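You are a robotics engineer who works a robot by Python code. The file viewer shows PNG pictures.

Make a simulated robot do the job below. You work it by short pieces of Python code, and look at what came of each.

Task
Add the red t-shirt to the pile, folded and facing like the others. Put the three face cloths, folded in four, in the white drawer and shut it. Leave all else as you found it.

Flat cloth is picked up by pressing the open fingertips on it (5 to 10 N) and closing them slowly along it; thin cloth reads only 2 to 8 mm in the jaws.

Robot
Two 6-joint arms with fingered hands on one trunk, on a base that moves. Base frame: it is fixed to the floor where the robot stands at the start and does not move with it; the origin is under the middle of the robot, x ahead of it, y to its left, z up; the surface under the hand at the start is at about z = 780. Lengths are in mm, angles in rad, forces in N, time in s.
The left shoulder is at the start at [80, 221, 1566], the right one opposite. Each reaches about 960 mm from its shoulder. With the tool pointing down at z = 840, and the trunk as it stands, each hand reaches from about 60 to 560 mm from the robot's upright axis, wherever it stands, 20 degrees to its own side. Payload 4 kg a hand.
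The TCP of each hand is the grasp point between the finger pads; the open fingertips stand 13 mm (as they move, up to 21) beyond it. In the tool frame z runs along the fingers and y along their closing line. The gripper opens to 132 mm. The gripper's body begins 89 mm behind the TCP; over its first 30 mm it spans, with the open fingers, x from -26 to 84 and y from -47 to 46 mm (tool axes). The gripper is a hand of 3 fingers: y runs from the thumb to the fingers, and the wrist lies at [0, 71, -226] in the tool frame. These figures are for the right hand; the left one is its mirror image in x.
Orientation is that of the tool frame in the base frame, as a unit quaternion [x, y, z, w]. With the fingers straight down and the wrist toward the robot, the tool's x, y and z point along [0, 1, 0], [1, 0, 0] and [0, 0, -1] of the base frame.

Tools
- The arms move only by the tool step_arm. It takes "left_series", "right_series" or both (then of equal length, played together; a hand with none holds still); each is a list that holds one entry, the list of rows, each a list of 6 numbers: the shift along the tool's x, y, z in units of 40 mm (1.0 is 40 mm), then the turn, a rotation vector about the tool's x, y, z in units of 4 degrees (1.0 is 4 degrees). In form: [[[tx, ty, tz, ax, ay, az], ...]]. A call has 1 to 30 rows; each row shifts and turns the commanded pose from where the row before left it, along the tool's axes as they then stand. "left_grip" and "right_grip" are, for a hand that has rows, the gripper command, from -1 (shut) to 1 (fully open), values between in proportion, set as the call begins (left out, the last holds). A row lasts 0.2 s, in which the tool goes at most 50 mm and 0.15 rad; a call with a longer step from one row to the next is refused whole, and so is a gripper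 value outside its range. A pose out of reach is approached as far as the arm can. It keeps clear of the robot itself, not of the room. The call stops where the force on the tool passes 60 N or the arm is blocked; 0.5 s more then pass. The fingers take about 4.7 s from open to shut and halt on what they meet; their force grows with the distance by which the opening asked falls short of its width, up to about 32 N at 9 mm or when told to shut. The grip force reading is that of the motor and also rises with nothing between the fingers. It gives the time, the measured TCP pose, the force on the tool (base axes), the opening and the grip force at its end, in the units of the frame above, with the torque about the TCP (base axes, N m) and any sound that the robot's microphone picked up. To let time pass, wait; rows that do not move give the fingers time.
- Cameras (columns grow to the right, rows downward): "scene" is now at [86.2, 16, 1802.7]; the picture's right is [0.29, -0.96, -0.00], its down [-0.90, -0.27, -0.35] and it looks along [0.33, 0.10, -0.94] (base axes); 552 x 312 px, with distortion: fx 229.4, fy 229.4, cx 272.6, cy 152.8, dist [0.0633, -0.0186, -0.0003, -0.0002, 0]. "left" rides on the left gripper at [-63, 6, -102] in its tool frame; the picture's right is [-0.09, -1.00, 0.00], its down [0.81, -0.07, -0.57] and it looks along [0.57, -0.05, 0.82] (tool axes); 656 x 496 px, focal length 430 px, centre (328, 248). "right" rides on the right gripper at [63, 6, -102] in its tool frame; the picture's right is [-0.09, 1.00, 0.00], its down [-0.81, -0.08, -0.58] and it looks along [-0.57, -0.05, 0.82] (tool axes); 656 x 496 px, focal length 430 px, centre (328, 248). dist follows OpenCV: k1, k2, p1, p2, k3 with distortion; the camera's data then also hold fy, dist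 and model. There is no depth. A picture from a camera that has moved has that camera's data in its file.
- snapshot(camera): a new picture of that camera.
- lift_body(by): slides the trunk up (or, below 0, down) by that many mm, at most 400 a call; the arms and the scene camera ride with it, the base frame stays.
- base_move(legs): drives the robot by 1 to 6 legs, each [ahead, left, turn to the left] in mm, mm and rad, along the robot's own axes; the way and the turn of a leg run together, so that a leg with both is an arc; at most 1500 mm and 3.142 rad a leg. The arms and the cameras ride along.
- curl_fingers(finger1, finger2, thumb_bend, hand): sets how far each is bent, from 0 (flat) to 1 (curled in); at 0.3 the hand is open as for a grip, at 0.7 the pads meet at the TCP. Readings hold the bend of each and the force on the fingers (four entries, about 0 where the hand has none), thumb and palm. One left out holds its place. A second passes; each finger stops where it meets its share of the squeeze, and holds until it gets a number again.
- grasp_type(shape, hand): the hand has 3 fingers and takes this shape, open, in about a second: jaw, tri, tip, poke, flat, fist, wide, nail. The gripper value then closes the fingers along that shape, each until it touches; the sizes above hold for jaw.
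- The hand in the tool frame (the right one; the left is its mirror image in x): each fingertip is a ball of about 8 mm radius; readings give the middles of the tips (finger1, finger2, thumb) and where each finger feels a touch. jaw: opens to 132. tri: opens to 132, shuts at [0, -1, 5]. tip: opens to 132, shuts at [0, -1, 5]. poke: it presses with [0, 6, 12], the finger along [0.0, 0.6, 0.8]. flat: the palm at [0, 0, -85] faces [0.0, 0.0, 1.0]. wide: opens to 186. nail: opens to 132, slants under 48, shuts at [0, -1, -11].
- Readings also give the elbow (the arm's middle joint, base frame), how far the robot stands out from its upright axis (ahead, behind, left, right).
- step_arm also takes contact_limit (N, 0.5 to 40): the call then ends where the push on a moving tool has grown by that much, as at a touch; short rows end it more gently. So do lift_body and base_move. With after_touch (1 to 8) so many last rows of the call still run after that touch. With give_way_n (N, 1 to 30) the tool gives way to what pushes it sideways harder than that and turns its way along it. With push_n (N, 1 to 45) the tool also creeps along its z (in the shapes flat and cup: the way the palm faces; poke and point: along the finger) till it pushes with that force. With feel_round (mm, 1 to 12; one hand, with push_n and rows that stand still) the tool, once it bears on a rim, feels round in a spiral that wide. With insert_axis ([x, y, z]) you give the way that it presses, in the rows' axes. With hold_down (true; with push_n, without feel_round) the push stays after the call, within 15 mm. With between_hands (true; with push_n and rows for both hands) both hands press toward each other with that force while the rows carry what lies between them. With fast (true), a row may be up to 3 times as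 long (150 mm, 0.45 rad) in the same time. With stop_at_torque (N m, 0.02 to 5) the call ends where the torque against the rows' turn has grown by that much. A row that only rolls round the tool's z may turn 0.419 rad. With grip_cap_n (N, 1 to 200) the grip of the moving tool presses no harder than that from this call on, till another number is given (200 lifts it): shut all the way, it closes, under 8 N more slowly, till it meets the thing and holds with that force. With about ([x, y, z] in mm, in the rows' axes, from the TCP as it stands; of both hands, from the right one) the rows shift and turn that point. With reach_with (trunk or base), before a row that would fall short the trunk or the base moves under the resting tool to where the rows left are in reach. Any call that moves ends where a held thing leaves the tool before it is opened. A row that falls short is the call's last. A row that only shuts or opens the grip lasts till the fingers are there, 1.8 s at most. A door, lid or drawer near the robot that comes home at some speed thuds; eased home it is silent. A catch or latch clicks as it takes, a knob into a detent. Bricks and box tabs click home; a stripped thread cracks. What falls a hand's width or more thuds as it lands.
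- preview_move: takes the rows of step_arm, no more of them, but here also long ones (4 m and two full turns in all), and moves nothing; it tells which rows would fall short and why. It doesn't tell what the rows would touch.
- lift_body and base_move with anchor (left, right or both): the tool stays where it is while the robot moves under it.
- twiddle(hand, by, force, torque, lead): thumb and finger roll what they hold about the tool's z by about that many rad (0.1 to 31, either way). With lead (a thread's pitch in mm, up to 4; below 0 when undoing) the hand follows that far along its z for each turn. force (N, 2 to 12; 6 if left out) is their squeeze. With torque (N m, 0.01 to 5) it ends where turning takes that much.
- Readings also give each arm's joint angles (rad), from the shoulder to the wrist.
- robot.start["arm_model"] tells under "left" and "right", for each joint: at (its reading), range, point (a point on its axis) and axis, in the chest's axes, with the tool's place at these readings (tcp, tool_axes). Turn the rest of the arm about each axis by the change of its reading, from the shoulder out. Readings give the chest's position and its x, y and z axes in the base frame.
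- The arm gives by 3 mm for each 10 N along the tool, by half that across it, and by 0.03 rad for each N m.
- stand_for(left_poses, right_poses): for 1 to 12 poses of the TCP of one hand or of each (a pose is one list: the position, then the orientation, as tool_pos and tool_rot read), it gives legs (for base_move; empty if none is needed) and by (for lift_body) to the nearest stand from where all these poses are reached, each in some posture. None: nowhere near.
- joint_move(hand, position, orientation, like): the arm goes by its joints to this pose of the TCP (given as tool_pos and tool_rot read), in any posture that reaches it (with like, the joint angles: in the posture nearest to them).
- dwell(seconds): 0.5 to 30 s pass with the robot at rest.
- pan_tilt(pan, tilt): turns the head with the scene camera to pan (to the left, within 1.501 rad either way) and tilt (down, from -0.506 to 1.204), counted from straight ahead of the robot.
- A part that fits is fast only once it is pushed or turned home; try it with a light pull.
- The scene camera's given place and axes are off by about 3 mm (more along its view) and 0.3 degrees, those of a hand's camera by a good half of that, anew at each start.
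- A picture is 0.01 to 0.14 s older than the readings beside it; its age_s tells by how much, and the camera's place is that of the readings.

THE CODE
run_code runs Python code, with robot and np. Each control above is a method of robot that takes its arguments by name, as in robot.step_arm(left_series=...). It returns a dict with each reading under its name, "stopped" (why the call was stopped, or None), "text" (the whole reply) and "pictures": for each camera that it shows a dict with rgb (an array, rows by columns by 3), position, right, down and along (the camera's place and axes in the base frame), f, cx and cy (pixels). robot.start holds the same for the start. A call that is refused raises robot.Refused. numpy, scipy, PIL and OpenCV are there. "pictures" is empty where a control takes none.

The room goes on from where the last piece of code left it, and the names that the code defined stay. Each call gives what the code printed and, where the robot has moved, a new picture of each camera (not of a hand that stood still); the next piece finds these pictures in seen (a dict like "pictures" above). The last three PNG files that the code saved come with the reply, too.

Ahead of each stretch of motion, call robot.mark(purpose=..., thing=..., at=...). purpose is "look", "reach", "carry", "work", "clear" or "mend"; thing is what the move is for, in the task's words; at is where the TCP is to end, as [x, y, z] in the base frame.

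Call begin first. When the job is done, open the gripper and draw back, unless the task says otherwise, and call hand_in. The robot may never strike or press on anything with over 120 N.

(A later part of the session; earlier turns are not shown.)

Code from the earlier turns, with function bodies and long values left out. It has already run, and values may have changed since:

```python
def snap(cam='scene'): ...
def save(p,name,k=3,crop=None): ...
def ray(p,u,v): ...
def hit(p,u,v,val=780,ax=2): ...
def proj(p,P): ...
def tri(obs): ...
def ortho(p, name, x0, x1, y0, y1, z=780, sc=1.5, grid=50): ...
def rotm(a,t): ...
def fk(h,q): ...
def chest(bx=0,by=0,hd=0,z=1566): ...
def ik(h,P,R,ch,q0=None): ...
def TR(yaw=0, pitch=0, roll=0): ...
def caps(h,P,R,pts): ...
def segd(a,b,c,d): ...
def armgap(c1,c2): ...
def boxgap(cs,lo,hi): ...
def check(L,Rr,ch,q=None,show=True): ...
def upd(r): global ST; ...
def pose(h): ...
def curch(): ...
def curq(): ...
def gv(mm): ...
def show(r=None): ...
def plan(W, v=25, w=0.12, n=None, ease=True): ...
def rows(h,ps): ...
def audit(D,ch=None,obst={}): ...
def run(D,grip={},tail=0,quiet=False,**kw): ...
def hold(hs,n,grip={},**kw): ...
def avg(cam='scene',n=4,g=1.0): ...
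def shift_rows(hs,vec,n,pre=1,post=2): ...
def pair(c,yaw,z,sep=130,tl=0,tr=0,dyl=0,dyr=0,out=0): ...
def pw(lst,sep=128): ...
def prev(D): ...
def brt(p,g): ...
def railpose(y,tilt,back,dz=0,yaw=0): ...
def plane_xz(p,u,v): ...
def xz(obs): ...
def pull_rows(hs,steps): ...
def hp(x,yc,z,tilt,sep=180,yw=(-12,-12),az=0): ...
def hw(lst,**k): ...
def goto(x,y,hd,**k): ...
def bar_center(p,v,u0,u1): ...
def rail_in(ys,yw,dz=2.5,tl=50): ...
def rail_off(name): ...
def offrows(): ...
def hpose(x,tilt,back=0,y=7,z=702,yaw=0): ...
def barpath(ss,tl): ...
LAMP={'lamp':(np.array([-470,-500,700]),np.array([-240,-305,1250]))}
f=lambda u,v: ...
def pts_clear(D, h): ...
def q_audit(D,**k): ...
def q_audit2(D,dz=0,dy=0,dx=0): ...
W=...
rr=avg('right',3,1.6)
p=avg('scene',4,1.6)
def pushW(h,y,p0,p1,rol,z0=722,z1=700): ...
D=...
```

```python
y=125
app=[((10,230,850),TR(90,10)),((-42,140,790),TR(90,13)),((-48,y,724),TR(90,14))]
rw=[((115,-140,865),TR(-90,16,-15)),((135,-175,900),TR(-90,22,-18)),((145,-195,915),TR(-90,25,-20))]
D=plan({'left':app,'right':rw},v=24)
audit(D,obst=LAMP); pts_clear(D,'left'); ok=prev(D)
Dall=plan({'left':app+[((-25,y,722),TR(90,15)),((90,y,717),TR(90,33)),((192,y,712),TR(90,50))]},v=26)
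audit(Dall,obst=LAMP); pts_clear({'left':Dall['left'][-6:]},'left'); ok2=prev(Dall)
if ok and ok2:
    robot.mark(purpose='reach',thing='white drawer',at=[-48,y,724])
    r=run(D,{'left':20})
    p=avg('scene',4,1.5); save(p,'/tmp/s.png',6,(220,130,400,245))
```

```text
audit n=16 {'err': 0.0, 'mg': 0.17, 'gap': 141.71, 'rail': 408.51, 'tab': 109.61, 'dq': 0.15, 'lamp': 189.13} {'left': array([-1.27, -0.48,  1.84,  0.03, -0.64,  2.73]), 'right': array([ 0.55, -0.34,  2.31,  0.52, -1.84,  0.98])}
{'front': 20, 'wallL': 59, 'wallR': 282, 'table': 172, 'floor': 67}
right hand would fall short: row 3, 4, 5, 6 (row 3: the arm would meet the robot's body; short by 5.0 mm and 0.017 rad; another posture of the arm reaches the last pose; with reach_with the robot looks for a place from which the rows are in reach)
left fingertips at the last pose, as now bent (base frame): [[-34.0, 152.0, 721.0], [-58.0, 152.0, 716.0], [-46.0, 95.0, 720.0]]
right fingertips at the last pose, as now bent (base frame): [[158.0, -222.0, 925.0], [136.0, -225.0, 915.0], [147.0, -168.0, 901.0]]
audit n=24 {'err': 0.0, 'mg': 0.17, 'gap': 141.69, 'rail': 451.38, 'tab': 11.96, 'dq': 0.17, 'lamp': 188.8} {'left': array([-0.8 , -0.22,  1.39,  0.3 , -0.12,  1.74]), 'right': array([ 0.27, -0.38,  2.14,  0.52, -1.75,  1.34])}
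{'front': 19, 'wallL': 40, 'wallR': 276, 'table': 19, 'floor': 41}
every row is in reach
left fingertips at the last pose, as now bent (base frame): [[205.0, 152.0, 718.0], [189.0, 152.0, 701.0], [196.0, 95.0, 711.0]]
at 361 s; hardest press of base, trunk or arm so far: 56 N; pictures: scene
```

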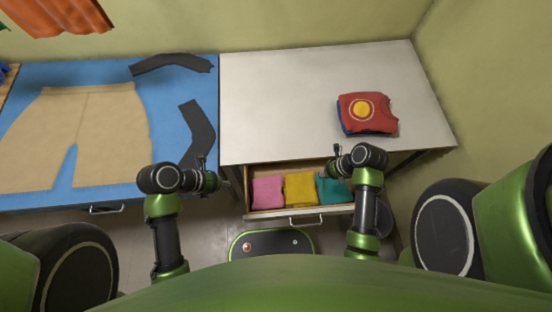

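```python
rw=[((140,-125,865),TR(-90,10,-15)),((175,-150,900),TR(-90,16,-18)),((195,-165,915),TR(-90,19,-20))]
D=plan({'left':app,'right':rw},v=24)
audit(D,obst=LAMP); pts_clear(D,'left'); ok=prev(D)
for p1,rol in ((42,0),(45,10),(45,-10)):
    Dall=plan({'left':app+[((-25,y,722),TR(90,15)),((90,y,714),TR(90,(15+p1)/2,rol/2)),((192,y,708),TR(90,p1,rol))]},v=26)
    audit(Dall,obst=LAMP); pts_clear({'left':Dall['left'][-6:]},'left'); prev(Dall)
if ok:
    robot.mark(purpose='reach',thing='white drawer',at=[-48,y,724])
    r=run(D,{'left':20})
    p=avg('scene',4,1.5); save(p,'/tmp/s.png',6,(220,130,400,245))
```

```text
audit n=16 {'err': 0.0, 'mg': 0.15, 'gap': 137.59, 'rail': 352.67, 'tab': 108.15, 'dq': 0.15, 'lamp': 187.76} {'left': array([-1.27, -0.48,  1.84,  0.03, -0.64,  2.73]), 'right': array([ 0.33, -0.18,  2.2 ,  0.45, -1.86,  1.25])}
{'front': 20, 'wallL': 59, 'wallR': 282, 'table': 172, 'floor': 67}
every row is in reach
left fingertips at the last pose, as now bent (base frame): [[-34.0, 152.0, 721.0], [-58.0, 152.0, 716.0], [-46.0, 95.0, 720.0]]
right fingertips at the last pose, as now bent (base frame): [[208.0, -192.0, 923.0], [185.0, -195.0, 916.0], [196.0, -139.0, 901.0]]
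audit n=24 {'err': 0.0, 'mg': 0.17, 'gap': 138.15, 'rail': 451.38, 'tab': 6.15, 'dq': 0.17, 'lamp': 188.8} {'left': array([-0.74, -0.21,  1.44,  0.47, -0.31,  1.65]), 'right': array([ 0.27, -0.38,  2.14,  0.52, -1.75,  1.34])}
{'front': 23, 'wallL': 40, 'wallR': 276, 'table': 15, 'floor': 36}
every row is in reach
left fingertips at the last pose, as now bent (base frame): [[206.0, 152.0, 713.0], [187.0, 152.0, 697.0], [196.0, 95.0, 706.0]]
audit n=24 {'err': 0.0, 'mg': 0.17, 'gap': 126.01, 'rail': 451.38, 'tab': 8.43, 'dq': 0.17, 'lamp': 188.8} {'left': array([-0.83, -0.17,  1.42, -0.09, -0.37,  2.11]), 'right': array([ 0.27, -0.38,  2.14,  0.52, -1.75,  1.34])}
{'front': 21, 'wallL': 42, 'wallR': 270, 'table': 15, 'floor': 35}
every row is in reach
left fingertips at the last pose, as now bent (base frame): [[205.0, 151.0, 718.0], [188.0, 153.0, 702.0], [196.0, 96.0, 702.0]]
audit n=24 {'err': 0.0, 'mg': 0.17, 'gap': 153.02, 'rail': 451.38, 'tab': 8.43, 'dq': 0.34, 'lamp': 188.8} {'left': array([-0.68, -0.24,  1.39,  1.44, -0.23,  0.72]), 'right': array([ 0.27, -0.38,  2.14,  0.52, -1.75,  1.34])}
{'front': 21, 'wallL': 35, 'wallR': 279, 'table': 22, 'floor': 35}
every row is in reach
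left fingertips at the last pose, as now bent (base frame): [[206.0, 152.0, 709.0], [188.0, 149.0, 692.0], [196.0, 95.0, 712.0]]
t 364.9 stopped: None base [-235.1, 154.3, 0.011] chest z 1399.2
  l [-46.9, 123.8, 724.3] [-0.002, 0.993, -0.002, 0.122] F [-0.1, 1.0, 0.2] gap 18.9 gf 0.1 ff [0.0, 0.0, 0.1, 0.0, 0.0, 0.0] tips [[-11.9, 16.7, 4.3], [11.5, 18.2, 4.5], [-0.1, -19.2, 4.1]]
  r [195.3, -165.4, 914.5] [0.971, 0.029, 0.162, 0.173] F [-1.9, 0.1, 0.8] gap 41.2 gf 0.0 ff [0.1, 0.0, 0.0, 0.0, 0.0, 0.0] tips [[11.9, 27.8, 5.3], [-12.2, 28.5, 5.6], [0.1, -30.3, 3.5]]
   ["left joints allow a turn about the tool's z of: [2.269, 0.0]", "right joints allow a turn about the tool's z of: [1.571, -0.175]", 'hardest press of base, trunk or arm so far: 56 N', 'stops so far: 2']
at 365 s; hardest press of base, trunk or arm so far: 56 N; pictures: scene, right, left, s.png
```

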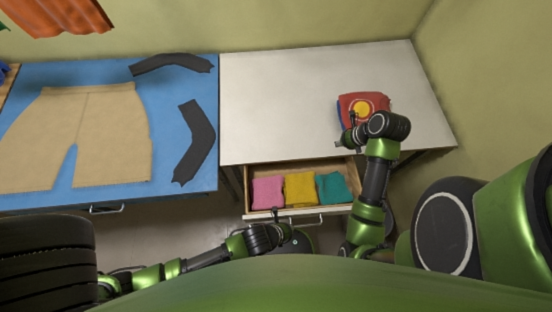

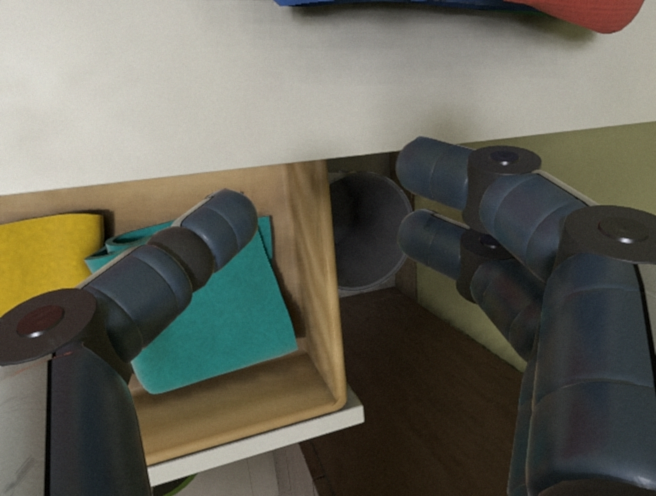

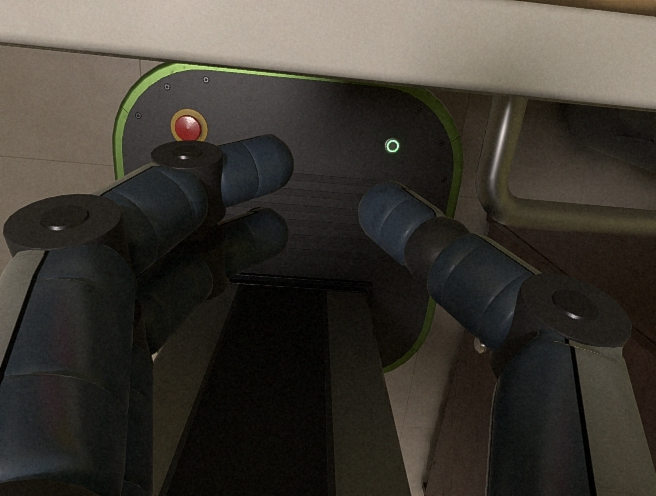

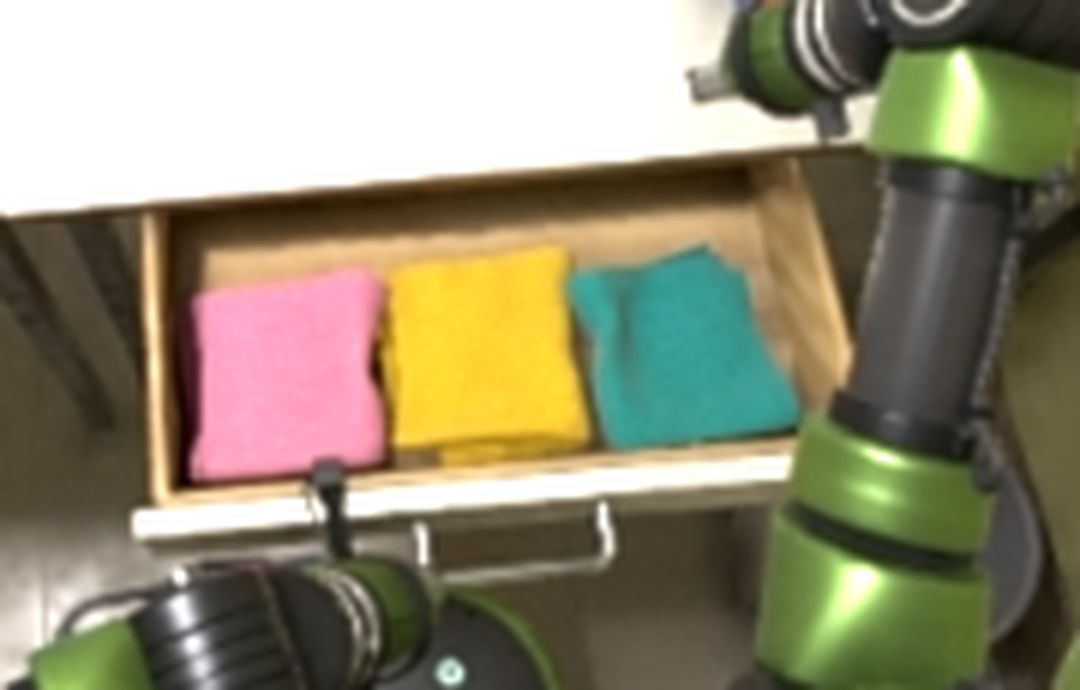

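```python
robot.mark(purpose='work',thing='white drawer',at=[194,y,710])
D=plan({'left':[((-25,y,722),TR(90,16)),((75,y,716),TR(90,32,2)),((166,y,710),TR(90,46,4))]},v=14)
audit(D,obst=LAMP); assert prev(D); r=run(D)
if r['stopped'] is None:
    D=plan({'left':[((200,y,710),TR(90,46,4))]},n=11,ease=False)
    pts_clear(D,'left'); assert prev(D); r=run(D,contact_limit=14)
    print(r['text'][:1500])
p=avg('scene',4,1.3); save(p,'/tmp/s.png',6,(220,110,400,230))
```

```text
audit n=18 {'err': 0.0, 'mg': 0.15, 'gap': 153.03, 'rail': 352.6, 'tab': 35.16, 'dq': 0.05, 'lamp': 188.22} {'left': array([-0.87, -0.25,  1.46, -0.11, -0.26,  2.2 ]), 'right': array([ 0.32, -0.18,  2.2 ,  0.44, -1.86,  1.25])}
every row is in reach
left fingertips at the last pose, as now bent (base frame): [[178.0, 141.0, 717.0], [161.0, 143.0, 700.0], [169.0, 106.0, 706.0]]
t 369.3 stopped: None base [-235.1, 154.3, 0.011] chest z 1399.2
  l [164.4, 124.7, 710.1] [0.014, 0.92, 0.034, 0.39] F [-6.7, 0.8, -2.9] gap 19.6 gf 0.1 ff [6.6, 0.0, 0.1, 0.1, 0.0, 0.0] tips [[-11.7, 18.3, 4.8], [11.5, 18.2, 4.5], [-0.1, -19.2, 4.1]]
  r [194.5, -166.0, 914.6] [0.971, 0.029, 0.163, 0.173] F [-1.3, 0.2, 0.5] gap 41.2 gf 0.0 ff [0.0, 0.0, 0.0, 0.1, 0.0, 0.0] tips [[11.9, 27.8, 5.3], [-12.2, 28.5, 5.6], [0.1, -30.3, 3.5]]
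   ["left joints allow a turn about the tool's z of: [5.76, 0.0]", 'hardest press of base, trunk or arm so far: 56 N', 'stops so far: 2']
{'front': 42, 'wallL': 41, 'wallR': 274, 'table': 9, 'floor': 38}
every row is in reach
left fingertips at the last pose, as now bent (base frame): [[213.0, 142.0, 717.0], [196.0, 143.0, 700.0], [204.0, 106.0, 706.0]]
t 372.5 stopped: None base [-235.3, 154.3, 0.011] chest z 1399.2
  l [195.1, 126.7, 709.6] [0.014, 0.919, 0.032, 0.392] F [-18.4, 0.4, -0.6] gap 19.4 gf 0.0 ff [18.2, 0.0, 0.0, 0.1, 0.1, 0.0] tips [[-12.2, 17.0, 3.3], [11.5, 18.2, 4.5], [-0.1, -19.2, 4.1]]
  r [193.2, -165.9, 915.2] [0.971, 0.028, 0.163, 0.173] F [-1.6, 0.1, 0.5] gap 41.2 gf 0.1 ff [0.0, 0.1, 0.1, 0.0, 0.0, 0.0] tips [[11.9, 27.8, 5.3], [-12.2, 28.5, 5.6], [0.1, -30.3, 3.5]]
   ["left joints allow a turn about the tool's z of: [5.76, 0.0]", 'heard: thud', 'hardest press of base, trunk or arm so far: 56 N', 'stops so far: 2']
clock: 372.5
left_tool_pos: [195.1, 126.7, 709.6]
left_tool_rot: [0.014, 0.919, 0.032, 0.392]
left_wrist_force: [-18.4, 0.4, -0.6]
left_wrist_torque: [-0.25, -0.29, -0.05]
left_finger_gap: 19.4
left_grip_force: 0.0
left_shape: jaw
left_bend: [0.65, 0.64, 0.64]
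left_finger forces: [18.2, 0.0, 0.0, 0.1, 0.1, 0.0]
left_fingertips: [[-12.2, 17.0, 3.3], [11.5, 18.2, 4.5], [-0.1, -19.2, 4.1]]
left_touch: [[-16.2, 14.6, 13.9], -, -]
left_joint angles: [-0.785, -0.204, 0.0, 1.421, 0.162, -0.262, 1.881]
left_elbow: [-186.0, 403.0, 1024.0]
right_tool_pos: [193.2, -165.9, 915.2]
right_tool_rot: [0.971, 0.028, 0.163, 0.173]
right_wrist_force: [-1.6, 0.1, 0.5]
right_wrist_torque: [0.02, -0.17, 0.03]
right_finger_gap: 41.2
right_grip_force: 0.1
right_shape: jaw
right_bend: [0.58, 0.58, 0.57]
right_finger forces: [0.0, 0.1, 0.1, 0.0, 0.0, 0.0]
right_fingertips: [[11.9, 27.8, 5.3], [-12.2, 28.5, 5.6], [0.1, -30.3, 3.5]]
right_joint angles: [0.328, -0.188, 0.0, 2.213, 0.445, -1.857, 1.243]
right_elbow: [-187.0, -55.0, 1024.0]
left joints allow a turn about the tool's z of: [5.76, 0.0]
trunk travel left (down, up): [-652.0, 188.0]
robot x, y, heading: [-235.3, 154.3, 0.011]
stands out: [470.0, 290.0, 330.0, 370.0]
chest position: [-238.1, 153.9, 1399.2]
chest axes: [[1.0, 0.0051, 0.001], [-0.0051, 1.0, 0.0006], [-0.001, -0.0006, 1.0]]
head pan, tilt: [-0.098, 1.15]
heard: thud
hardest press of base, trunk or arm so far: 56 N
stops so far: 2
at 372 s; hardest press of base, trunk or arm so far: 56 N; pictures: scene, left, s.png
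```

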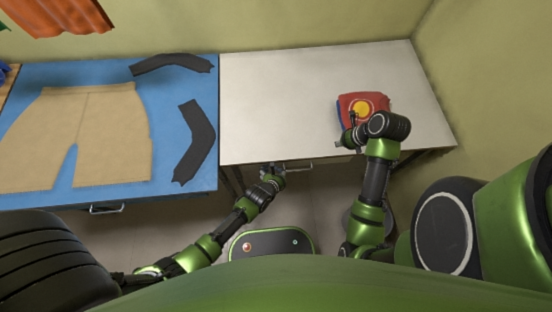

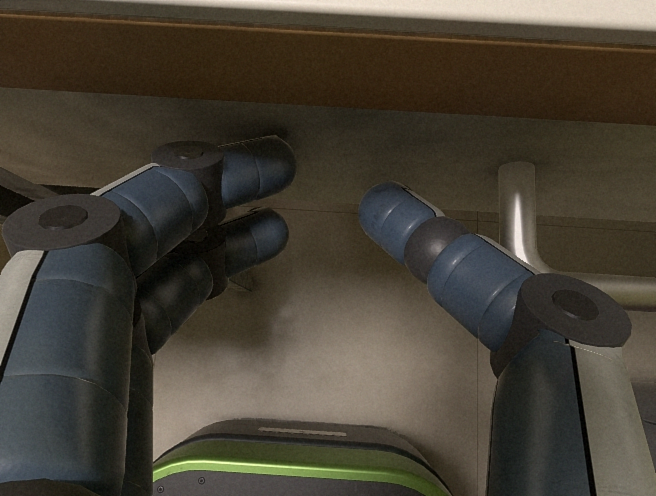

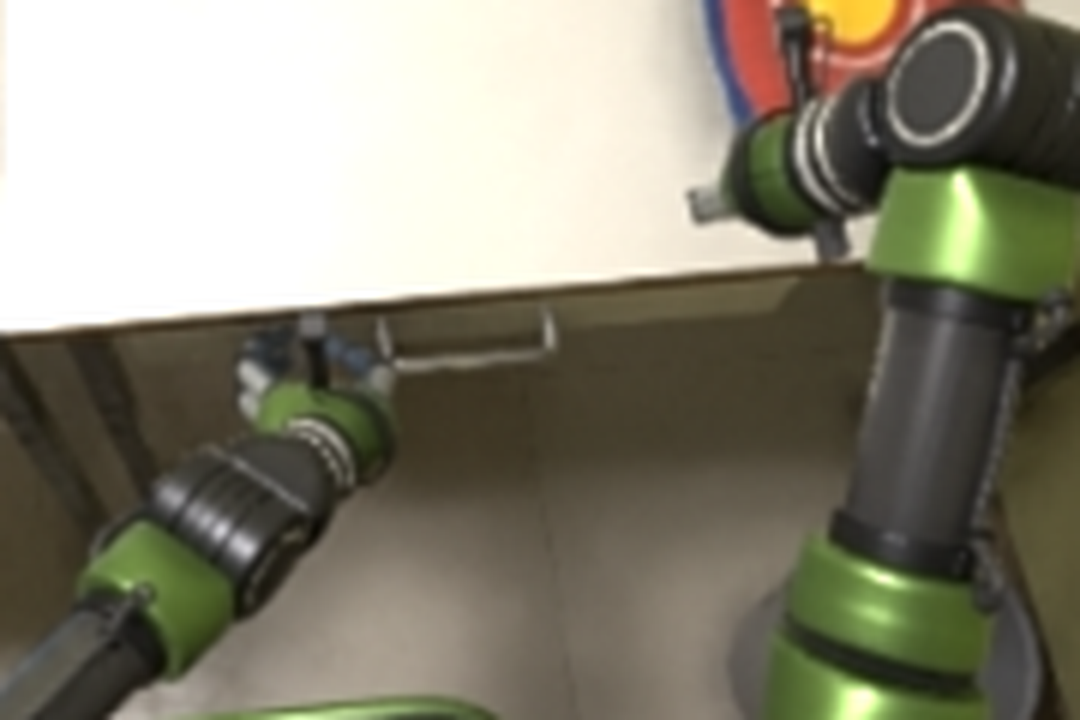

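```python
robot.mark(purpose='clear',thing='white drawer',at=[85,200,800])
D=plan({'left':[((160,130,720),TR(90,44,4)),((110,165,760),TR(90,34,2)),((85,215,815),TR(90,24,0))],
        'right':[((185,-172,917),TR(-90,19,-21)),((172,-188,922),TR(-90,20,-24)),((160,-205,925),TR(-90,21,-27))]},v=14)
audit(D,obst=LAMP); ok=prev(D)
if not ok:
    D={'left':D['left'],'right':[pose('right')]*len(D['left'])}; assert prev(D)
r=run(D,{'left':132,'right':132})
p=avg('scene',6,1.25); save(p,'/tmp/s.png',2.4)
ortho(p,'/tmp/o.png',100,260,-120,140,z=702,sc=4,grid=25)
ortho(p,'/tmp/o2.png',200,520,-480,-120,z=828,sc=2.6)
```

```text
audit n=16 {'err': 0.0, 'mg': 0.14, 'gap': 221.75, 'rail': 355.21, 'tab': 10.83, 'dq': 0.08, 'lamp': 187.04} {'left': array([-0.53, -0.55,  2.12,  0.52, -0.94,  1.77]), 'right': array([ 0.42, -0.27,  2.29,  0.36, -1.85,  1.08])}
every row is in reach
left fingertips at the last pose, as now bent (base frame): [[104.0, 230.0, 817.0], [82.0, 231.0, 806.0], [93.0, 194.0, 812.0]]
right fingertips at the last pose, as now bent (base frame): [[175.0, -230.0, 937.0], [152.0, -234.0, 929.0], [163.0, -180.0, 907.0]]
t 376.3 stopped: None base [-235.1, 154.3, 0.011] chest z 1399.2
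  l [91.1, 213.6, 815.8] [0.004, 0.978, -0.002, 0.207] F [-0.4, 1.4, -0.8] gap 131.9 gf 0.0 ff [0.0, 0.0, 0.0, 0.0, 0.0, 0.0] tips [[-11.6, 74.7, 4.9], [12.7, 74.5, 4.8], [0.0, -74.7, 4.5]]
  r [162.0, -204.1, 924.5] [0.957, 0.044, 0.176, 0.227] F [-1.8, 0.2, 0.3] gap 131.4 gf 0.1 ff [0.0, 0.1, 0.0, 0.0, 0.1, 0.0] tips [[11.6, 73.3, 4.5], [-11.8, 73.5, 5.4], [-0.2, -75.7, 4.7]]
   ["left joints allow a turn about the tool's z of: [1.571, -0.524]", "right joints allow a turn about the tool's z of: [0.524, -0.175]", 'hardest press of base, trunk or arm so far: 56 N', 'stops so far: 2']
at 376 s; hardest press of base, trunk or arm so far: 56 N; pictures: scene, right, left, s.png, o.png, o2.png
```

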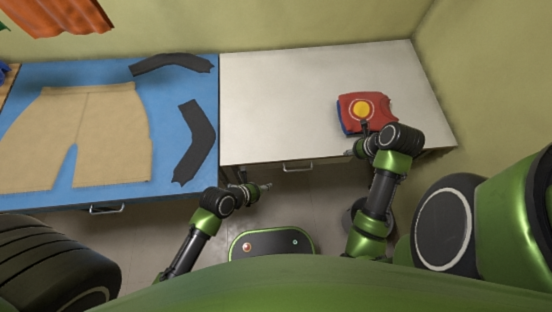

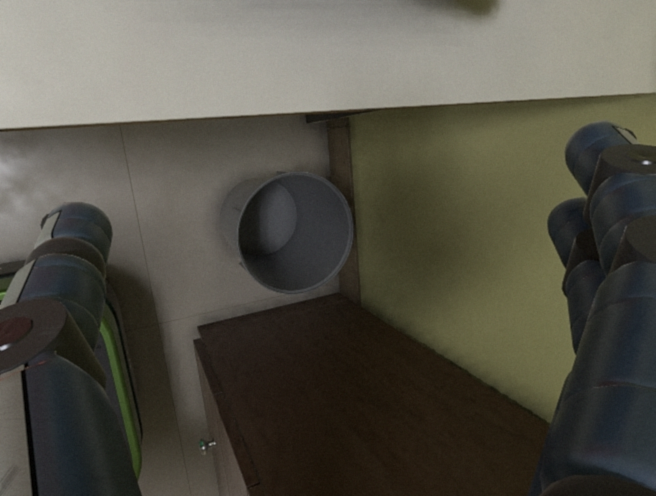

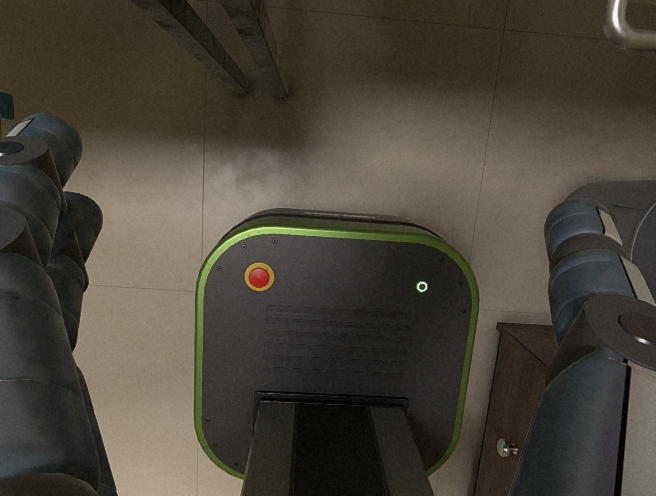

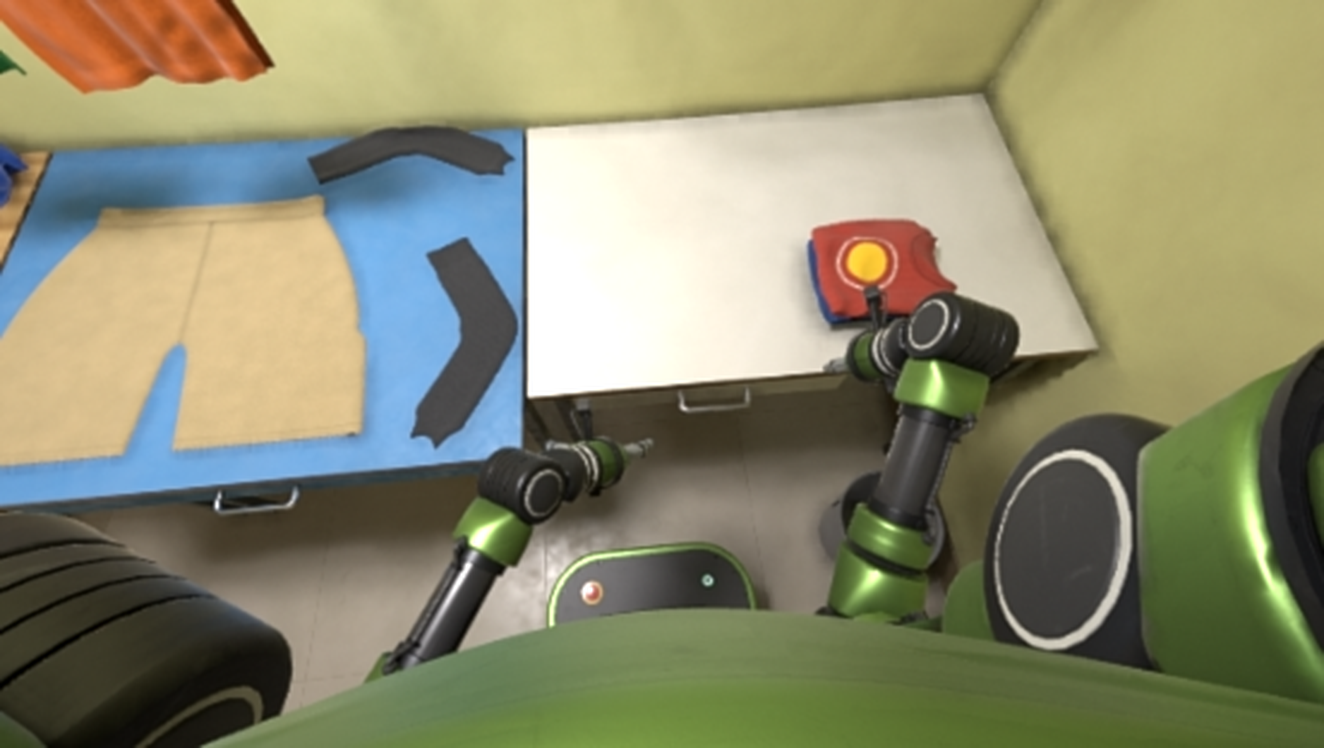

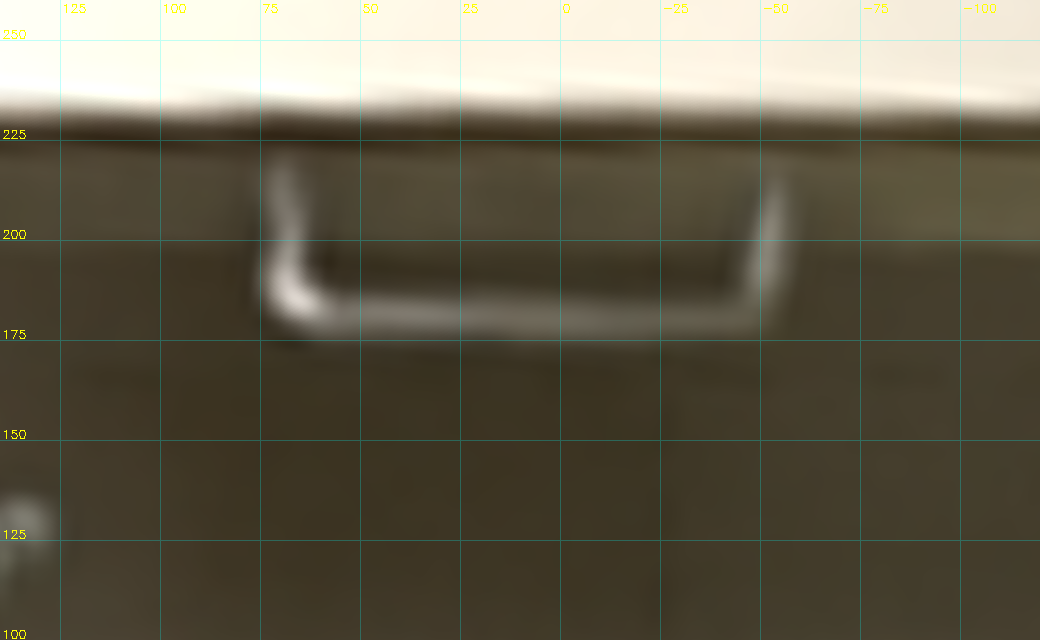

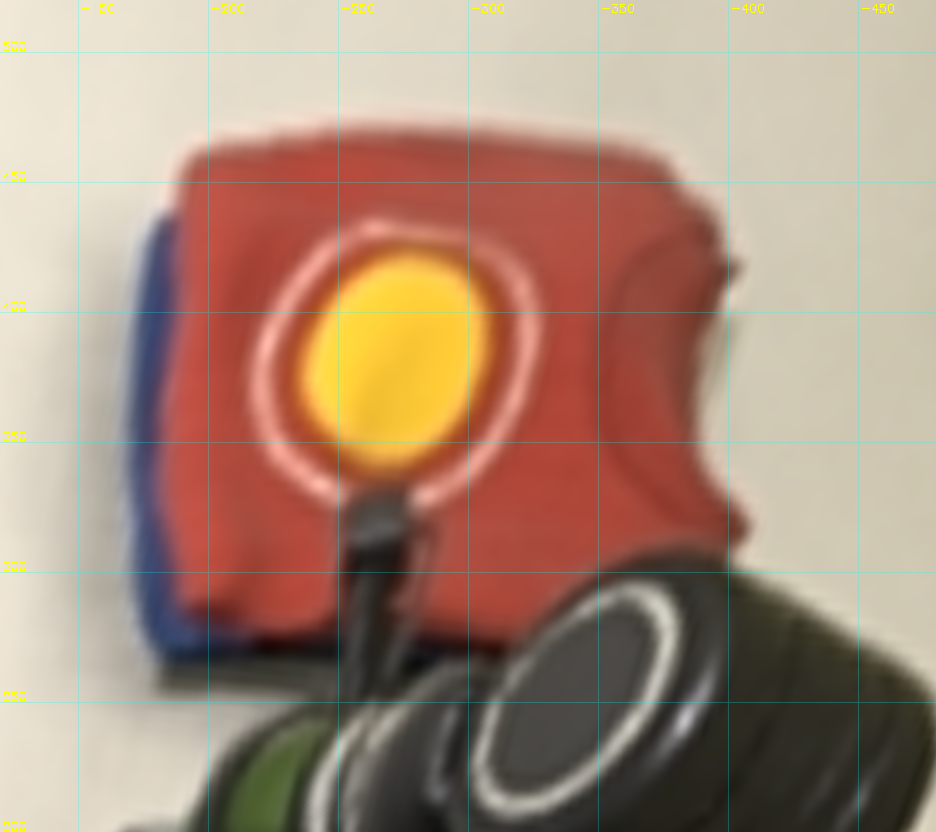

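Request:
hand_in()

```text
Handed in.
```

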